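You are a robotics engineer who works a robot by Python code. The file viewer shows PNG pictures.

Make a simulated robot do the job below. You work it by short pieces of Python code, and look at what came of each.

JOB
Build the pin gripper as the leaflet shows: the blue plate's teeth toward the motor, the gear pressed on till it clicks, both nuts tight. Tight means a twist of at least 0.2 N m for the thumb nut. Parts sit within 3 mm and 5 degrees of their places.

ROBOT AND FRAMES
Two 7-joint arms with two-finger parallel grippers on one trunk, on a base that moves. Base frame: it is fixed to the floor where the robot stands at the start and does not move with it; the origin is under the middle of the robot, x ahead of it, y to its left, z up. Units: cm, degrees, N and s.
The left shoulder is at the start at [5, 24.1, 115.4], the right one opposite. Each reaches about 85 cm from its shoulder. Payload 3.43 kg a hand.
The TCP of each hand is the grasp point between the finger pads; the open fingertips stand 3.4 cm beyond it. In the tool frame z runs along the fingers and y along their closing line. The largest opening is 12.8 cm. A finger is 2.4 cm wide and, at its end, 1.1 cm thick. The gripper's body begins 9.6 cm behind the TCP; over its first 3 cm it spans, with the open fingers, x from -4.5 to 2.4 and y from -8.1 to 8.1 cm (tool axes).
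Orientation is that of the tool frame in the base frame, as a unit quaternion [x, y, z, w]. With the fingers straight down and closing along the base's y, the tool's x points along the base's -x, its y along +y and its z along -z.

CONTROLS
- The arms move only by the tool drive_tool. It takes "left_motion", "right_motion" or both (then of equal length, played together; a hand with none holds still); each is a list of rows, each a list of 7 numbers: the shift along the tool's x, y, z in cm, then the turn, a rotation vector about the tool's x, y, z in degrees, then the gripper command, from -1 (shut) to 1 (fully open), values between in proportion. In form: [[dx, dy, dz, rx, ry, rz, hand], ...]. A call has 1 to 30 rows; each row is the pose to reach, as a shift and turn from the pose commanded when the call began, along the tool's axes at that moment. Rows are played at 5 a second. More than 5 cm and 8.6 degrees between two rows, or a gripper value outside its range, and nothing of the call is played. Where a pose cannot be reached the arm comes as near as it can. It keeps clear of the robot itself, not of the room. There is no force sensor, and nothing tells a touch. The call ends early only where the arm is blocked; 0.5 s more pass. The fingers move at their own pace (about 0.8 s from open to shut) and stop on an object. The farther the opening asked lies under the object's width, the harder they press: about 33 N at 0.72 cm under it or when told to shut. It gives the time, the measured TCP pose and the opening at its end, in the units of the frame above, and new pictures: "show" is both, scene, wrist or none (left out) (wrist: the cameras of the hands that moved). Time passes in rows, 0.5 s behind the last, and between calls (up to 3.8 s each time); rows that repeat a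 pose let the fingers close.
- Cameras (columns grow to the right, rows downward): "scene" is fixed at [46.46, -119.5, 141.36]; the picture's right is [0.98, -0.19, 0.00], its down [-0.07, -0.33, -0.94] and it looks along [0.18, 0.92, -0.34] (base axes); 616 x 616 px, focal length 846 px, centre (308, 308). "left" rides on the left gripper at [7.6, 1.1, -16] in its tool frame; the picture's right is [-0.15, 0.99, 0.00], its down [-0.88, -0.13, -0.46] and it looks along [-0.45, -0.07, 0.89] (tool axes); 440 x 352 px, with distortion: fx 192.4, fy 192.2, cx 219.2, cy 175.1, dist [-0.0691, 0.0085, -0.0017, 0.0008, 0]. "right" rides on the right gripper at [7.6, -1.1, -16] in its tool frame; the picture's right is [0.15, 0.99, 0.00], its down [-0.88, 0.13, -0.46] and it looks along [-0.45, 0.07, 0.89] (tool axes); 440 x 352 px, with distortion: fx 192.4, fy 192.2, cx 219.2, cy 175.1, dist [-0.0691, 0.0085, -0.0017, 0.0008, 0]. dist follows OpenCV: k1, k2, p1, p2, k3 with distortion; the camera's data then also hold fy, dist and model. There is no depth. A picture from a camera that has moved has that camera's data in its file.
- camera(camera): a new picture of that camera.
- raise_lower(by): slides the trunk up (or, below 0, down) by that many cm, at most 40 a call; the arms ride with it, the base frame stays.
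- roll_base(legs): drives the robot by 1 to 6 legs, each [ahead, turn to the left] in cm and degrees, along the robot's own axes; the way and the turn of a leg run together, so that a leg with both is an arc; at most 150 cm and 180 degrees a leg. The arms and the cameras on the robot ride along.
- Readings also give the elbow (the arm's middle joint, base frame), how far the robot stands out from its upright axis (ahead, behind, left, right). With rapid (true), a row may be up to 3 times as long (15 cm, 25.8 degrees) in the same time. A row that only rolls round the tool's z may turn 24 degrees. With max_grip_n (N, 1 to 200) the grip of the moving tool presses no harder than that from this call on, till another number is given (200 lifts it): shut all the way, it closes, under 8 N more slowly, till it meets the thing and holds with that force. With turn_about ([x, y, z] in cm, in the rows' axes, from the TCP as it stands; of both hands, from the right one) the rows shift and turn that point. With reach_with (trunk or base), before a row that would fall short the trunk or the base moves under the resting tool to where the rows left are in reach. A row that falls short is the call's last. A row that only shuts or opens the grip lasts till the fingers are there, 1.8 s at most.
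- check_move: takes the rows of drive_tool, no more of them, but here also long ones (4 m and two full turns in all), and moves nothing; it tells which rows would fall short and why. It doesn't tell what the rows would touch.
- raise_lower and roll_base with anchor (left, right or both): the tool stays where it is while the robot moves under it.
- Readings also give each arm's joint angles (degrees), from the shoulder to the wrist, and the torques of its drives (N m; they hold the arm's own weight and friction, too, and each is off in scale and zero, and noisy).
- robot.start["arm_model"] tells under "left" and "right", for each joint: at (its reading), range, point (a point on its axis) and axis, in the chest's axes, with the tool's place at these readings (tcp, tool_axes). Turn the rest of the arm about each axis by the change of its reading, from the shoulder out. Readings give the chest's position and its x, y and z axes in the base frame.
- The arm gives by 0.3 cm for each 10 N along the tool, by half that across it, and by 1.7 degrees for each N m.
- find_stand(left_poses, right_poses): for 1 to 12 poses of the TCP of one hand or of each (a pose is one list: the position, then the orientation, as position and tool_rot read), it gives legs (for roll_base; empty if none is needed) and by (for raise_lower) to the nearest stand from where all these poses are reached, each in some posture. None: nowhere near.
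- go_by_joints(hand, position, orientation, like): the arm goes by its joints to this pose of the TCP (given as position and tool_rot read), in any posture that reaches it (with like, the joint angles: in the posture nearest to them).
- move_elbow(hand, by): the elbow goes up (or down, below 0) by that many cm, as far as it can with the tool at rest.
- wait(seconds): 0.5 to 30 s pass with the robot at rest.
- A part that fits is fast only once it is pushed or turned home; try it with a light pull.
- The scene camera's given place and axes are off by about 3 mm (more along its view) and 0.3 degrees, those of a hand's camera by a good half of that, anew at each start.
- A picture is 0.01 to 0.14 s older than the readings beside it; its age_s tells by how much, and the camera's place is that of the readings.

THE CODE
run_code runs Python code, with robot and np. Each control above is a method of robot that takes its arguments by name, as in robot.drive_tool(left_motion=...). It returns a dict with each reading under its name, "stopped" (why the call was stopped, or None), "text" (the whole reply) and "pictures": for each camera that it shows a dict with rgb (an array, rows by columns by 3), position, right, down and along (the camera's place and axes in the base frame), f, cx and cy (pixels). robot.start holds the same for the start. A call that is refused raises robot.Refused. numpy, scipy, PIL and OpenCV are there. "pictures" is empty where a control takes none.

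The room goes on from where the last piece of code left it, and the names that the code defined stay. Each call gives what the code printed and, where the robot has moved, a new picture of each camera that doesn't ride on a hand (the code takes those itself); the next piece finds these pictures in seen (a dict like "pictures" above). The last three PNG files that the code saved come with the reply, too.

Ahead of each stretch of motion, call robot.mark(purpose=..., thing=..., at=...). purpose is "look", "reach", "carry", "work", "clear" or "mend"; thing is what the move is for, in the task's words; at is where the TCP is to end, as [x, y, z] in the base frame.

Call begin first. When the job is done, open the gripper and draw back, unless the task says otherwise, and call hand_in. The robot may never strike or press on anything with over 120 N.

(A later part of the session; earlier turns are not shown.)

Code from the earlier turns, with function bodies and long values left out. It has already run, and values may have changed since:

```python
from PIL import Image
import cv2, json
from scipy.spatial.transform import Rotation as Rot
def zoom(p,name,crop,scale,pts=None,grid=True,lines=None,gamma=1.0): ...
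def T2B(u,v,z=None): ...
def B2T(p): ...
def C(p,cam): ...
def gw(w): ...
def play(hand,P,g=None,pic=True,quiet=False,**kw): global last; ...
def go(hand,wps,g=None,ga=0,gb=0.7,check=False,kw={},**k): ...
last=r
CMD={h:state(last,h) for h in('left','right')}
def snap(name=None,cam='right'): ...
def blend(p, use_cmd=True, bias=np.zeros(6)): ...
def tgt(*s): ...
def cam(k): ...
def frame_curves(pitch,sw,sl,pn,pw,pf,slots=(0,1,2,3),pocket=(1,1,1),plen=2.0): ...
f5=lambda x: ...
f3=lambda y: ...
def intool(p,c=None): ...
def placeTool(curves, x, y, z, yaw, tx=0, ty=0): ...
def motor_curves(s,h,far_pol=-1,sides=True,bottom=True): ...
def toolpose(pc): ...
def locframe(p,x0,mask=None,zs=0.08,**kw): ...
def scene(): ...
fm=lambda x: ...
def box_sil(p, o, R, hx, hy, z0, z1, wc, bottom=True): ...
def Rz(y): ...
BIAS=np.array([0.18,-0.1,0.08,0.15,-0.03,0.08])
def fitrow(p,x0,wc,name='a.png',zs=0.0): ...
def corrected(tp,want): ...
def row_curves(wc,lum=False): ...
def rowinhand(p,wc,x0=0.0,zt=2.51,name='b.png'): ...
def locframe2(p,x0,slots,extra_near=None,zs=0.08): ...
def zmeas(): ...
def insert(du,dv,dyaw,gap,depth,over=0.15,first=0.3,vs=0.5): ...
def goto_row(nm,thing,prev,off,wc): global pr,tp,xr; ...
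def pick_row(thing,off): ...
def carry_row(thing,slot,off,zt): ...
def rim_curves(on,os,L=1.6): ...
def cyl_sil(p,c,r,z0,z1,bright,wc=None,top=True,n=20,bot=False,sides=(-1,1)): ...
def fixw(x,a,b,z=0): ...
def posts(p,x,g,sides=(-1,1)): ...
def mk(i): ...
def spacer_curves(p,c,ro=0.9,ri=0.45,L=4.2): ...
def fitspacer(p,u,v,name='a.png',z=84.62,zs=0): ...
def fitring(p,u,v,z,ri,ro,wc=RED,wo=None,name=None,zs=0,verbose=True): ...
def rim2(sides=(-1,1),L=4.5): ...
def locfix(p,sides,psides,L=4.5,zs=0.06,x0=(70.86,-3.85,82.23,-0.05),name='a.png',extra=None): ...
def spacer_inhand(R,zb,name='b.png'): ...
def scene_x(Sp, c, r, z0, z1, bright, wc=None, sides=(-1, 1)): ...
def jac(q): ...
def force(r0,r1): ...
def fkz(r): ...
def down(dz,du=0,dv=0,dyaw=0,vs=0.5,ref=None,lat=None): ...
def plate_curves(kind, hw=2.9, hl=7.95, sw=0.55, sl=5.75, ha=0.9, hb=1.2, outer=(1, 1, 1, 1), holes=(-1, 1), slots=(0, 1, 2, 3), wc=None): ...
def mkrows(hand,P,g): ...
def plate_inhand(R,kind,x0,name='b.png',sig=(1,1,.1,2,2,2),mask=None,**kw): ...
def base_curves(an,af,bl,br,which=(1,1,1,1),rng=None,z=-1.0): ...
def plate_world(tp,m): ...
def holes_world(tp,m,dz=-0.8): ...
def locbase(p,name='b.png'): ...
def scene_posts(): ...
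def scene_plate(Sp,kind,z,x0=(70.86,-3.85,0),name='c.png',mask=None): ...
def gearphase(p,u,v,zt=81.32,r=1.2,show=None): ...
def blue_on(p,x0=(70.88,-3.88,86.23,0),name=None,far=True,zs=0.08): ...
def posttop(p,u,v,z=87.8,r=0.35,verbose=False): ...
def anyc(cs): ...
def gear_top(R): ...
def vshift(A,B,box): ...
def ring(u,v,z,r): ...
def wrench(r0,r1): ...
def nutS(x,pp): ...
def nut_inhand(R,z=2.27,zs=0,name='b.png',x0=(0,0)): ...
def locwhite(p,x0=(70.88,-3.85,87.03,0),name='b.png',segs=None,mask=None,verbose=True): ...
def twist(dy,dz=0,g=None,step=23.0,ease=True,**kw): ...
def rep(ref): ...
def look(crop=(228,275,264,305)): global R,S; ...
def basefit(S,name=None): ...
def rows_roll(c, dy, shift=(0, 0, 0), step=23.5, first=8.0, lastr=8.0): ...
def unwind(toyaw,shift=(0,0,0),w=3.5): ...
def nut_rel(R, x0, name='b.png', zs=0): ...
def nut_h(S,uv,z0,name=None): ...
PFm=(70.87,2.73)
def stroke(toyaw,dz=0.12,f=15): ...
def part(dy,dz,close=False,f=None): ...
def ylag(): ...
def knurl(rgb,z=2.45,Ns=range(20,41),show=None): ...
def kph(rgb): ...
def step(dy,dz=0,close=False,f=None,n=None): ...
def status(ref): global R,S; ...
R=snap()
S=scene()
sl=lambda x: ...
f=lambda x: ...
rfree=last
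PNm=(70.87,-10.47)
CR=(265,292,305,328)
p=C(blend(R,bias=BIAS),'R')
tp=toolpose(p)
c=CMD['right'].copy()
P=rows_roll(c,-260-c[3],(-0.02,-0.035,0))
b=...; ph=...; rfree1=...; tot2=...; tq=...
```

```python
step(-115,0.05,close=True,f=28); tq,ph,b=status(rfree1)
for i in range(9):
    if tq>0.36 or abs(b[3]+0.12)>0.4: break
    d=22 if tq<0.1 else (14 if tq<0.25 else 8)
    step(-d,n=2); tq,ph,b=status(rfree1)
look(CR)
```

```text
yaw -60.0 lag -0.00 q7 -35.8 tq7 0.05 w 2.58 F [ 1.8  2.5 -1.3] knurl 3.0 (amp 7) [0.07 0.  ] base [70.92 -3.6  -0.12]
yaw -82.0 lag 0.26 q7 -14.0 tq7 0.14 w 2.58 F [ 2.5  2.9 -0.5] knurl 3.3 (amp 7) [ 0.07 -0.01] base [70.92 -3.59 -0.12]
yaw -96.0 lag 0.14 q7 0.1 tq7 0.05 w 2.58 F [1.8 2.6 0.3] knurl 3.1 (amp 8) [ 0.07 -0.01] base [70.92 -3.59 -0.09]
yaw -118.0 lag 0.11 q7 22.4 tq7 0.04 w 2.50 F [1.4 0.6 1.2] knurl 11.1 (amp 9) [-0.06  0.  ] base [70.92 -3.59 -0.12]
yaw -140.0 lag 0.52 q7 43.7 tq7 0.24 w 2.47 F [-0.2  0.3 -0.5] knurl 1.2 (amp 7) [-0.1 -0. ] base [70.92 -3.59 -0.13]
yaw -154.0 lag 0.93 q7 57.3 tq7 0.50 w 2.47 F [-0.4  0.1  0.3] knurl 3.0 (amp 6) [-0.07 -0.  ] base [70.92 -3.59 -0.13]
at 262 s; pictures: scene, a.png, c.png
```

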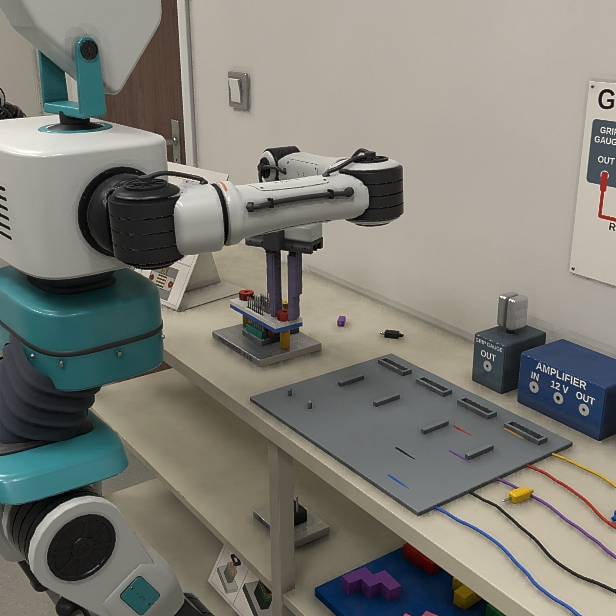

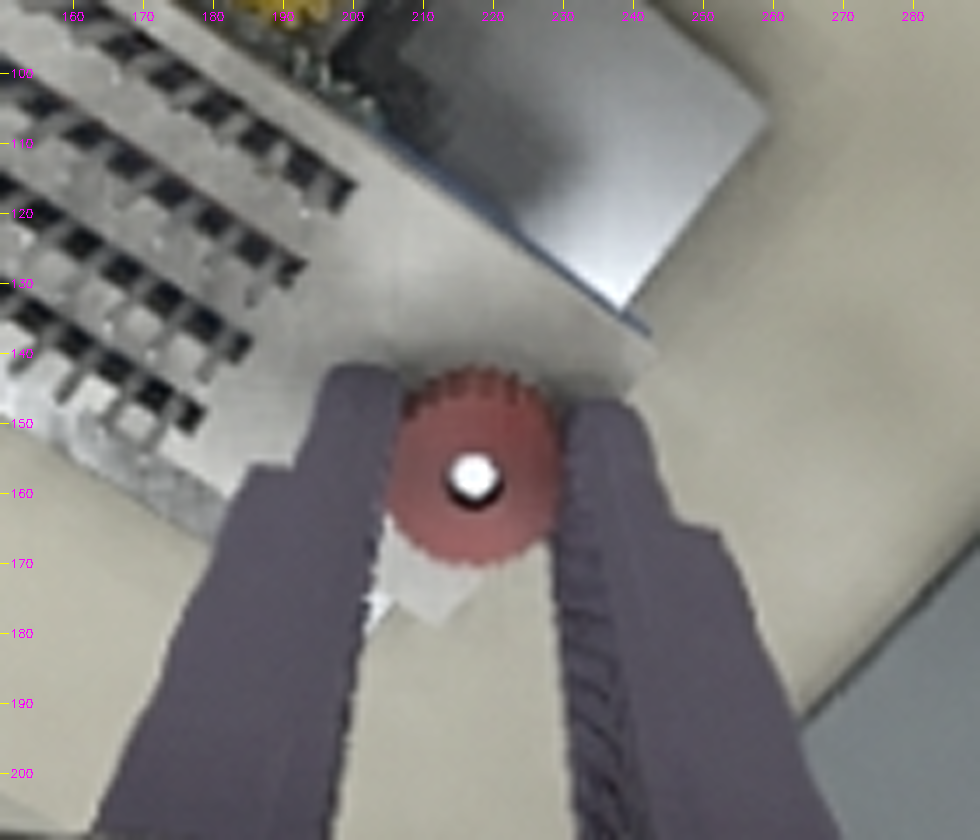

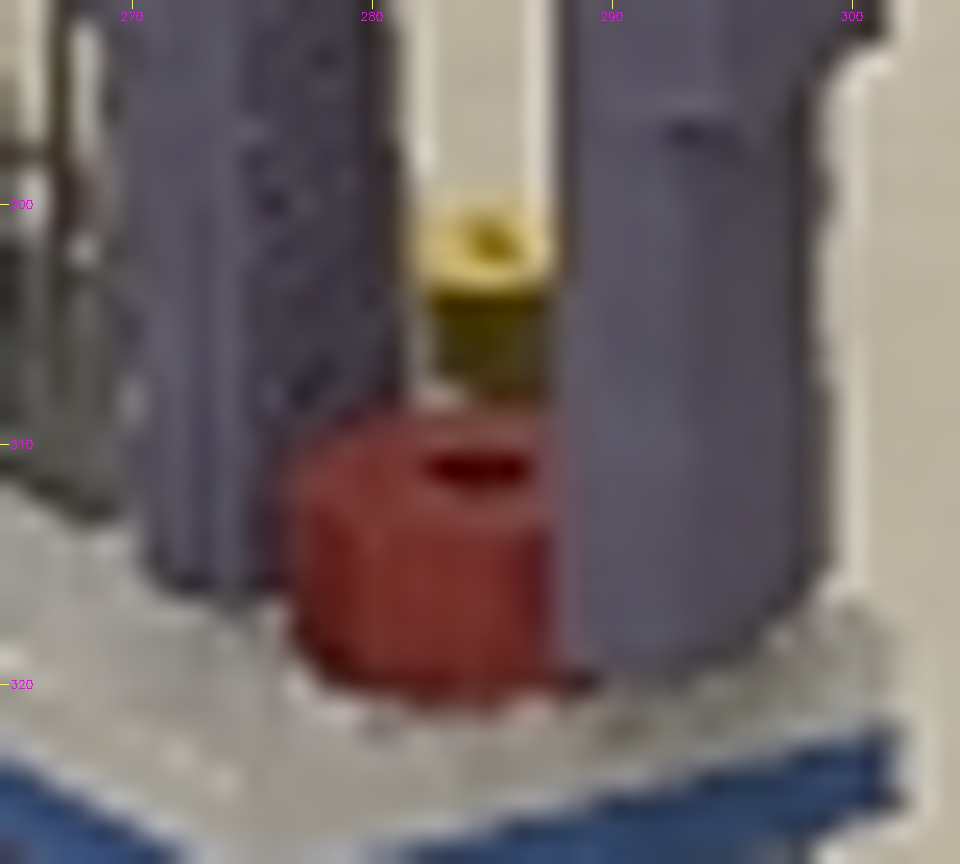

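```python
print(robot.start['left_gripper_width'],robot.start['right_gripper_width'],robot.start['left_position'],last['left_position'])
c=CMD['right'].copy()
end=[65,-15,103,c[3]+14,0,0]
robot.mark(purpose='clear',thing='pin gripper',at=list(T2B(*end[:3])))
wps=[[c[0],c[1],95.5],end]
P=go('right',wps,rad=2,check=True); print(P.round(1))
play('right',[c],[gw(3.6)],max_grip_n=200)
go('right',wps,rad=2,g=1.0,ga=0.55,gb=1.0)
R=snap(); zoom(R,'a.png',(0,0,440,220),3)
S=scene(); zoom(S,'c.png',(205,275,330,372),9,grid=False); print(nut_h(S,PFm,88.4),nut_h(S,PNm,88.4),basefit(S))
```

```text
12.77 12.81 [33.38, 16.44, 105.93] [29.56, 59.7, 106.05]
7 rows; every row is in reach
[[  70.7  -10.3   91.9 -154.     0.     0. ]
 [  70.7  -10.3   94.  -154.     0.     0. ]
 [  69.7  -11.1   96.8 -151.5    0.     0. ]
 [  68.   -12.6   99.1 -147.3    0.     0. ]
 [  66.5  -13.8  101.1 -143.6    0.     0. ]
 [  65.5  -14.6  102.4 -141.2    0.     0. ]
 [  65.   -15.   103.  -140.     0.     0. ]]
t 262.6 stopped None | right [  70.85  -10.3    90.99 -153.84   -0.05    0.1 ] meas-cmd [ 0.16  0.    0.2   0.16 -0.05  0.1 ] w 3.66
   q [91.9, 15.7, -93.6, 96.9, -88.6, 86.8, 58.1] tq [13.61, 0.15, 6.71, -0.27, -0.08, -0.03, 0.06] chest [31.15, 1.3, 115.29]
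t 264.4 stopped None | right [  65.08  -14.97  103.22 -139.99    0.23    0.28] meas-cmd [0.08 0.03 0.22 0.01 0.23 0.28] w 12.75
   q [102.8, 24.7, -81.8, 111.3, -74.4, 98.1, 51.7] tq [11.77, -0.09, 5.71, -1.94, -0.09, 0.03, -0.04] chest [31.14, 1.29, 115.29]
[-0.045 88.39   0.384] [-0.046 88.4    0.39 ] [70.917 -3.591 82.23  -0.146]
at 264 s; pictures: scene, a.png, c.png
```

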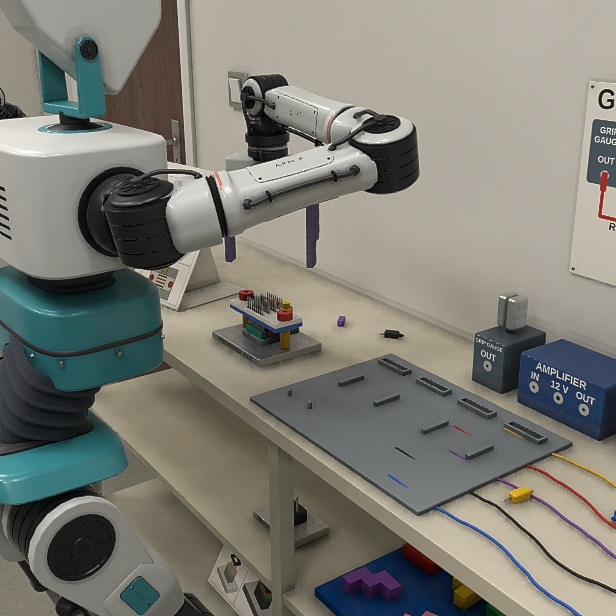

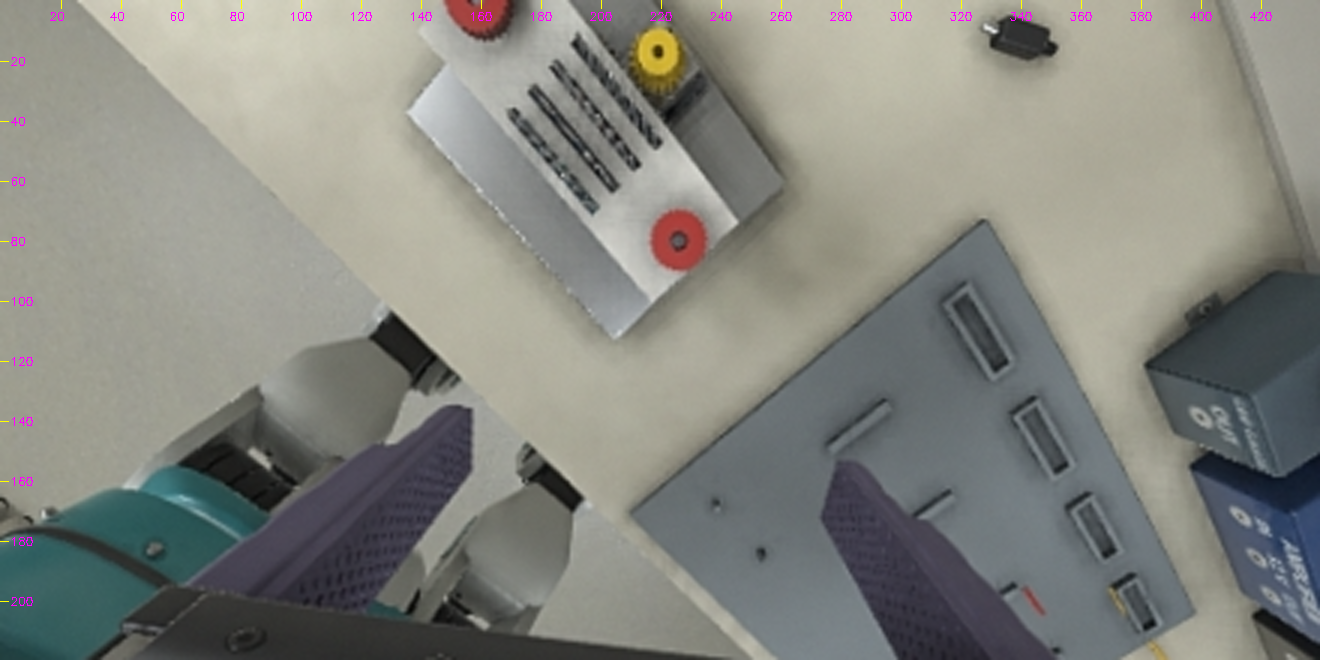

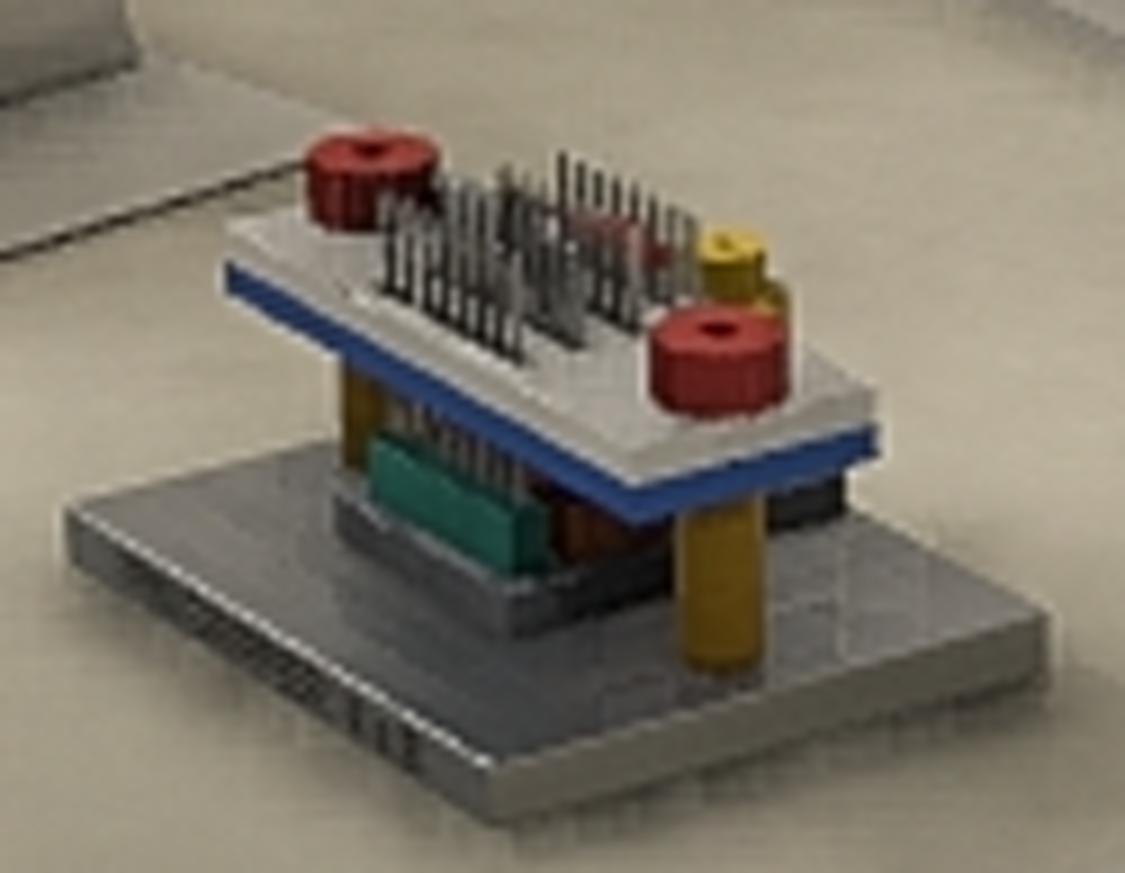

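```python
a=np.array(Image.open('pics/000_scene.png').convert('RGB')); Image.fromarray(np.hstack([a,S['rgb']])).save('a.png')
Lp=robot.camera(camera='left')['pictures']['left']
# leaflet plane from the left picture: bottom corners lie on the table, the face is a rectangle
def ray(p,u,v):
    K=np.array([[192.4,0,219.2],[0,192.2,175.1],[0,0,1]]); x=cv2.undistortPoints(np.array([[[u,v]]],float),K,np.array([-0.0691,0.0085,-0.0017,0.0008,0]))[0,0]
    return np.array(p['right'])*x[0]+np.array(p['down'])*x[1]+np.array(p['along'])
o=np.array(Lp['position']); cs=[(257/3,243/3),(890/3,210/3),(320/3,688/3)]
d=[ray(Lp,*c) for c in cs]; A,B=[o+k*(80.2-o[2])/k[2] for k in d[:2]]
e=(B-A)/np.linalg.norm(B-A); Cc=o+d[2]*((A-o)@e)/(d[2]@e)
n=np.cross(e,Cc-A); n/=np.linalg.norm(n); print(B2T(A),B2T(B),B2T(Cc))
Rl=Rot.from_quat(last['left_tool_rot']); t=np.array(last['left_position'])
for y in(-7.5,0,7.5): print(y,abs((t+Rl.apply([0,y,3.4])-A)@n).round(1),B2T(t+Rl.apply([0,y,3.4])))
```

```text
[65.838 21.358 80.2  ] [58.663 63.157 80.2  ] [ 80.673  23.904 106.585]
-7.5 18.1 [ 55.692  36.061 103.481]
0 19.0 [ 53.401  43.202 103.484]
7.5 19.9 [ 51.109  50.343 103.486]
at 264 s; pictures: a.png
```

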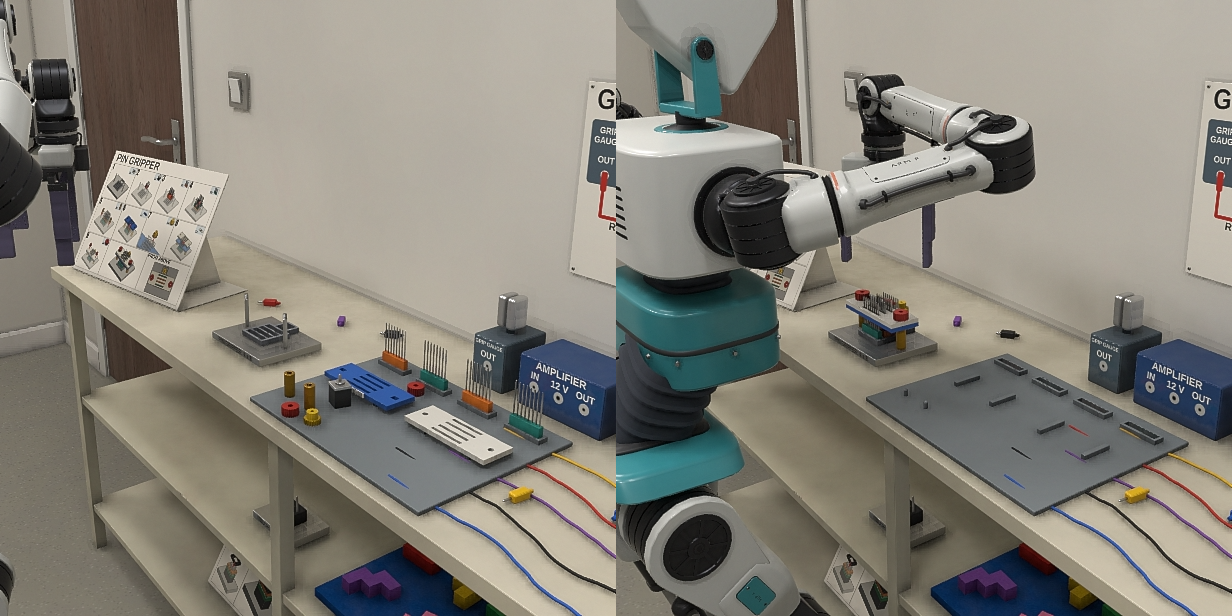

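```python
robot.mark(purpose='clear',thing='leaflet',at=list(last['left_position']))
r=robot.drive_tool(left_motion=[[0,0,0,0,0,0,1]]); print(r['stopped'],r['left_gripper_width'],r['right_gripper_width'])
S=scene(); zoom(S,'c.png',(205,275,330,372),8,grid=False); print(nut_h(S,PFm,88.4),nut_h(S,PNm,88.4),basefit(S))
```

```text
None 12.79 12.75
[-0.046 88.39   0.386] [-0.046 88.401  0.387] [70.918 -3.591 82.23  -0.133]
at 266 s; pictures: scene, c.png
```

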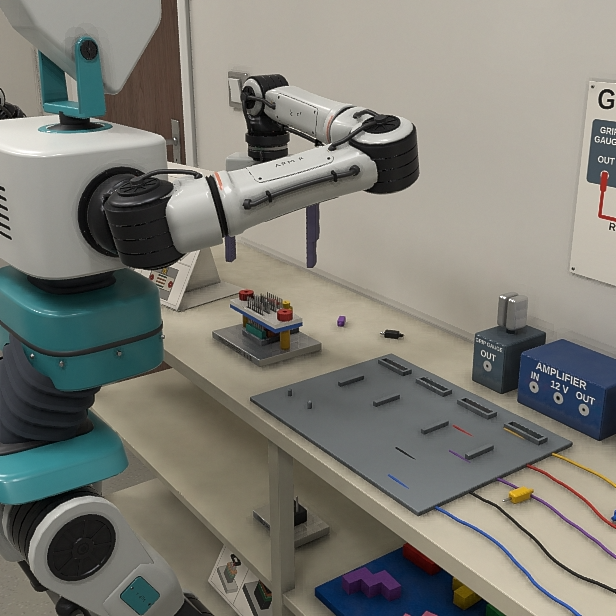

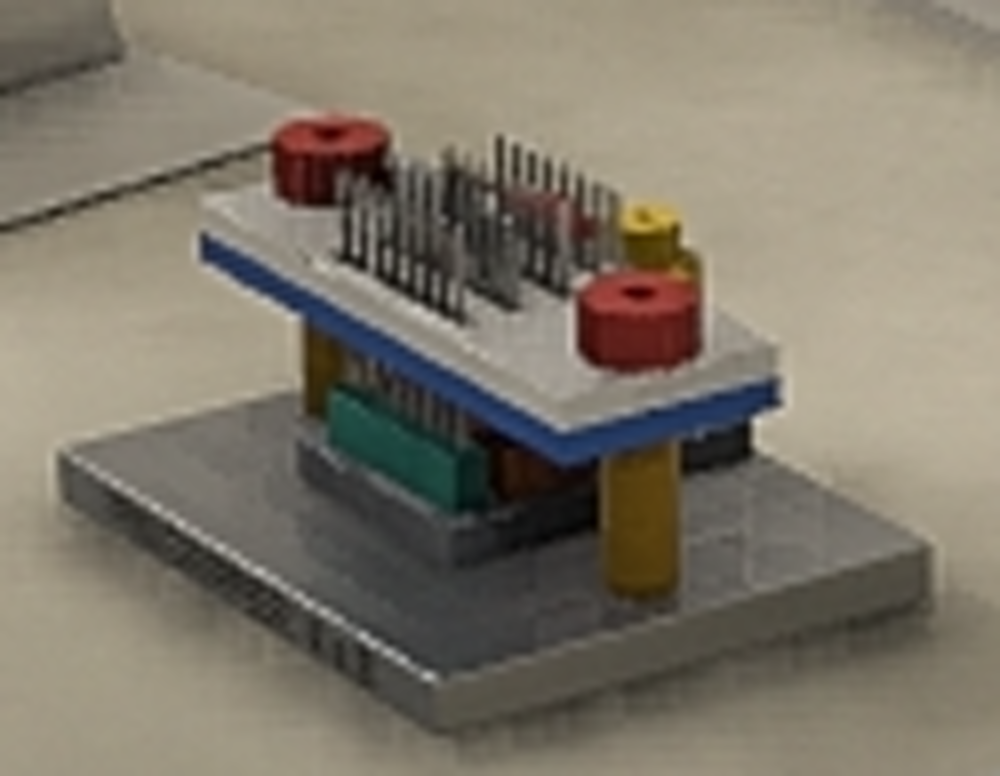

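Request:
hand_in()

```text
Handed in.
```

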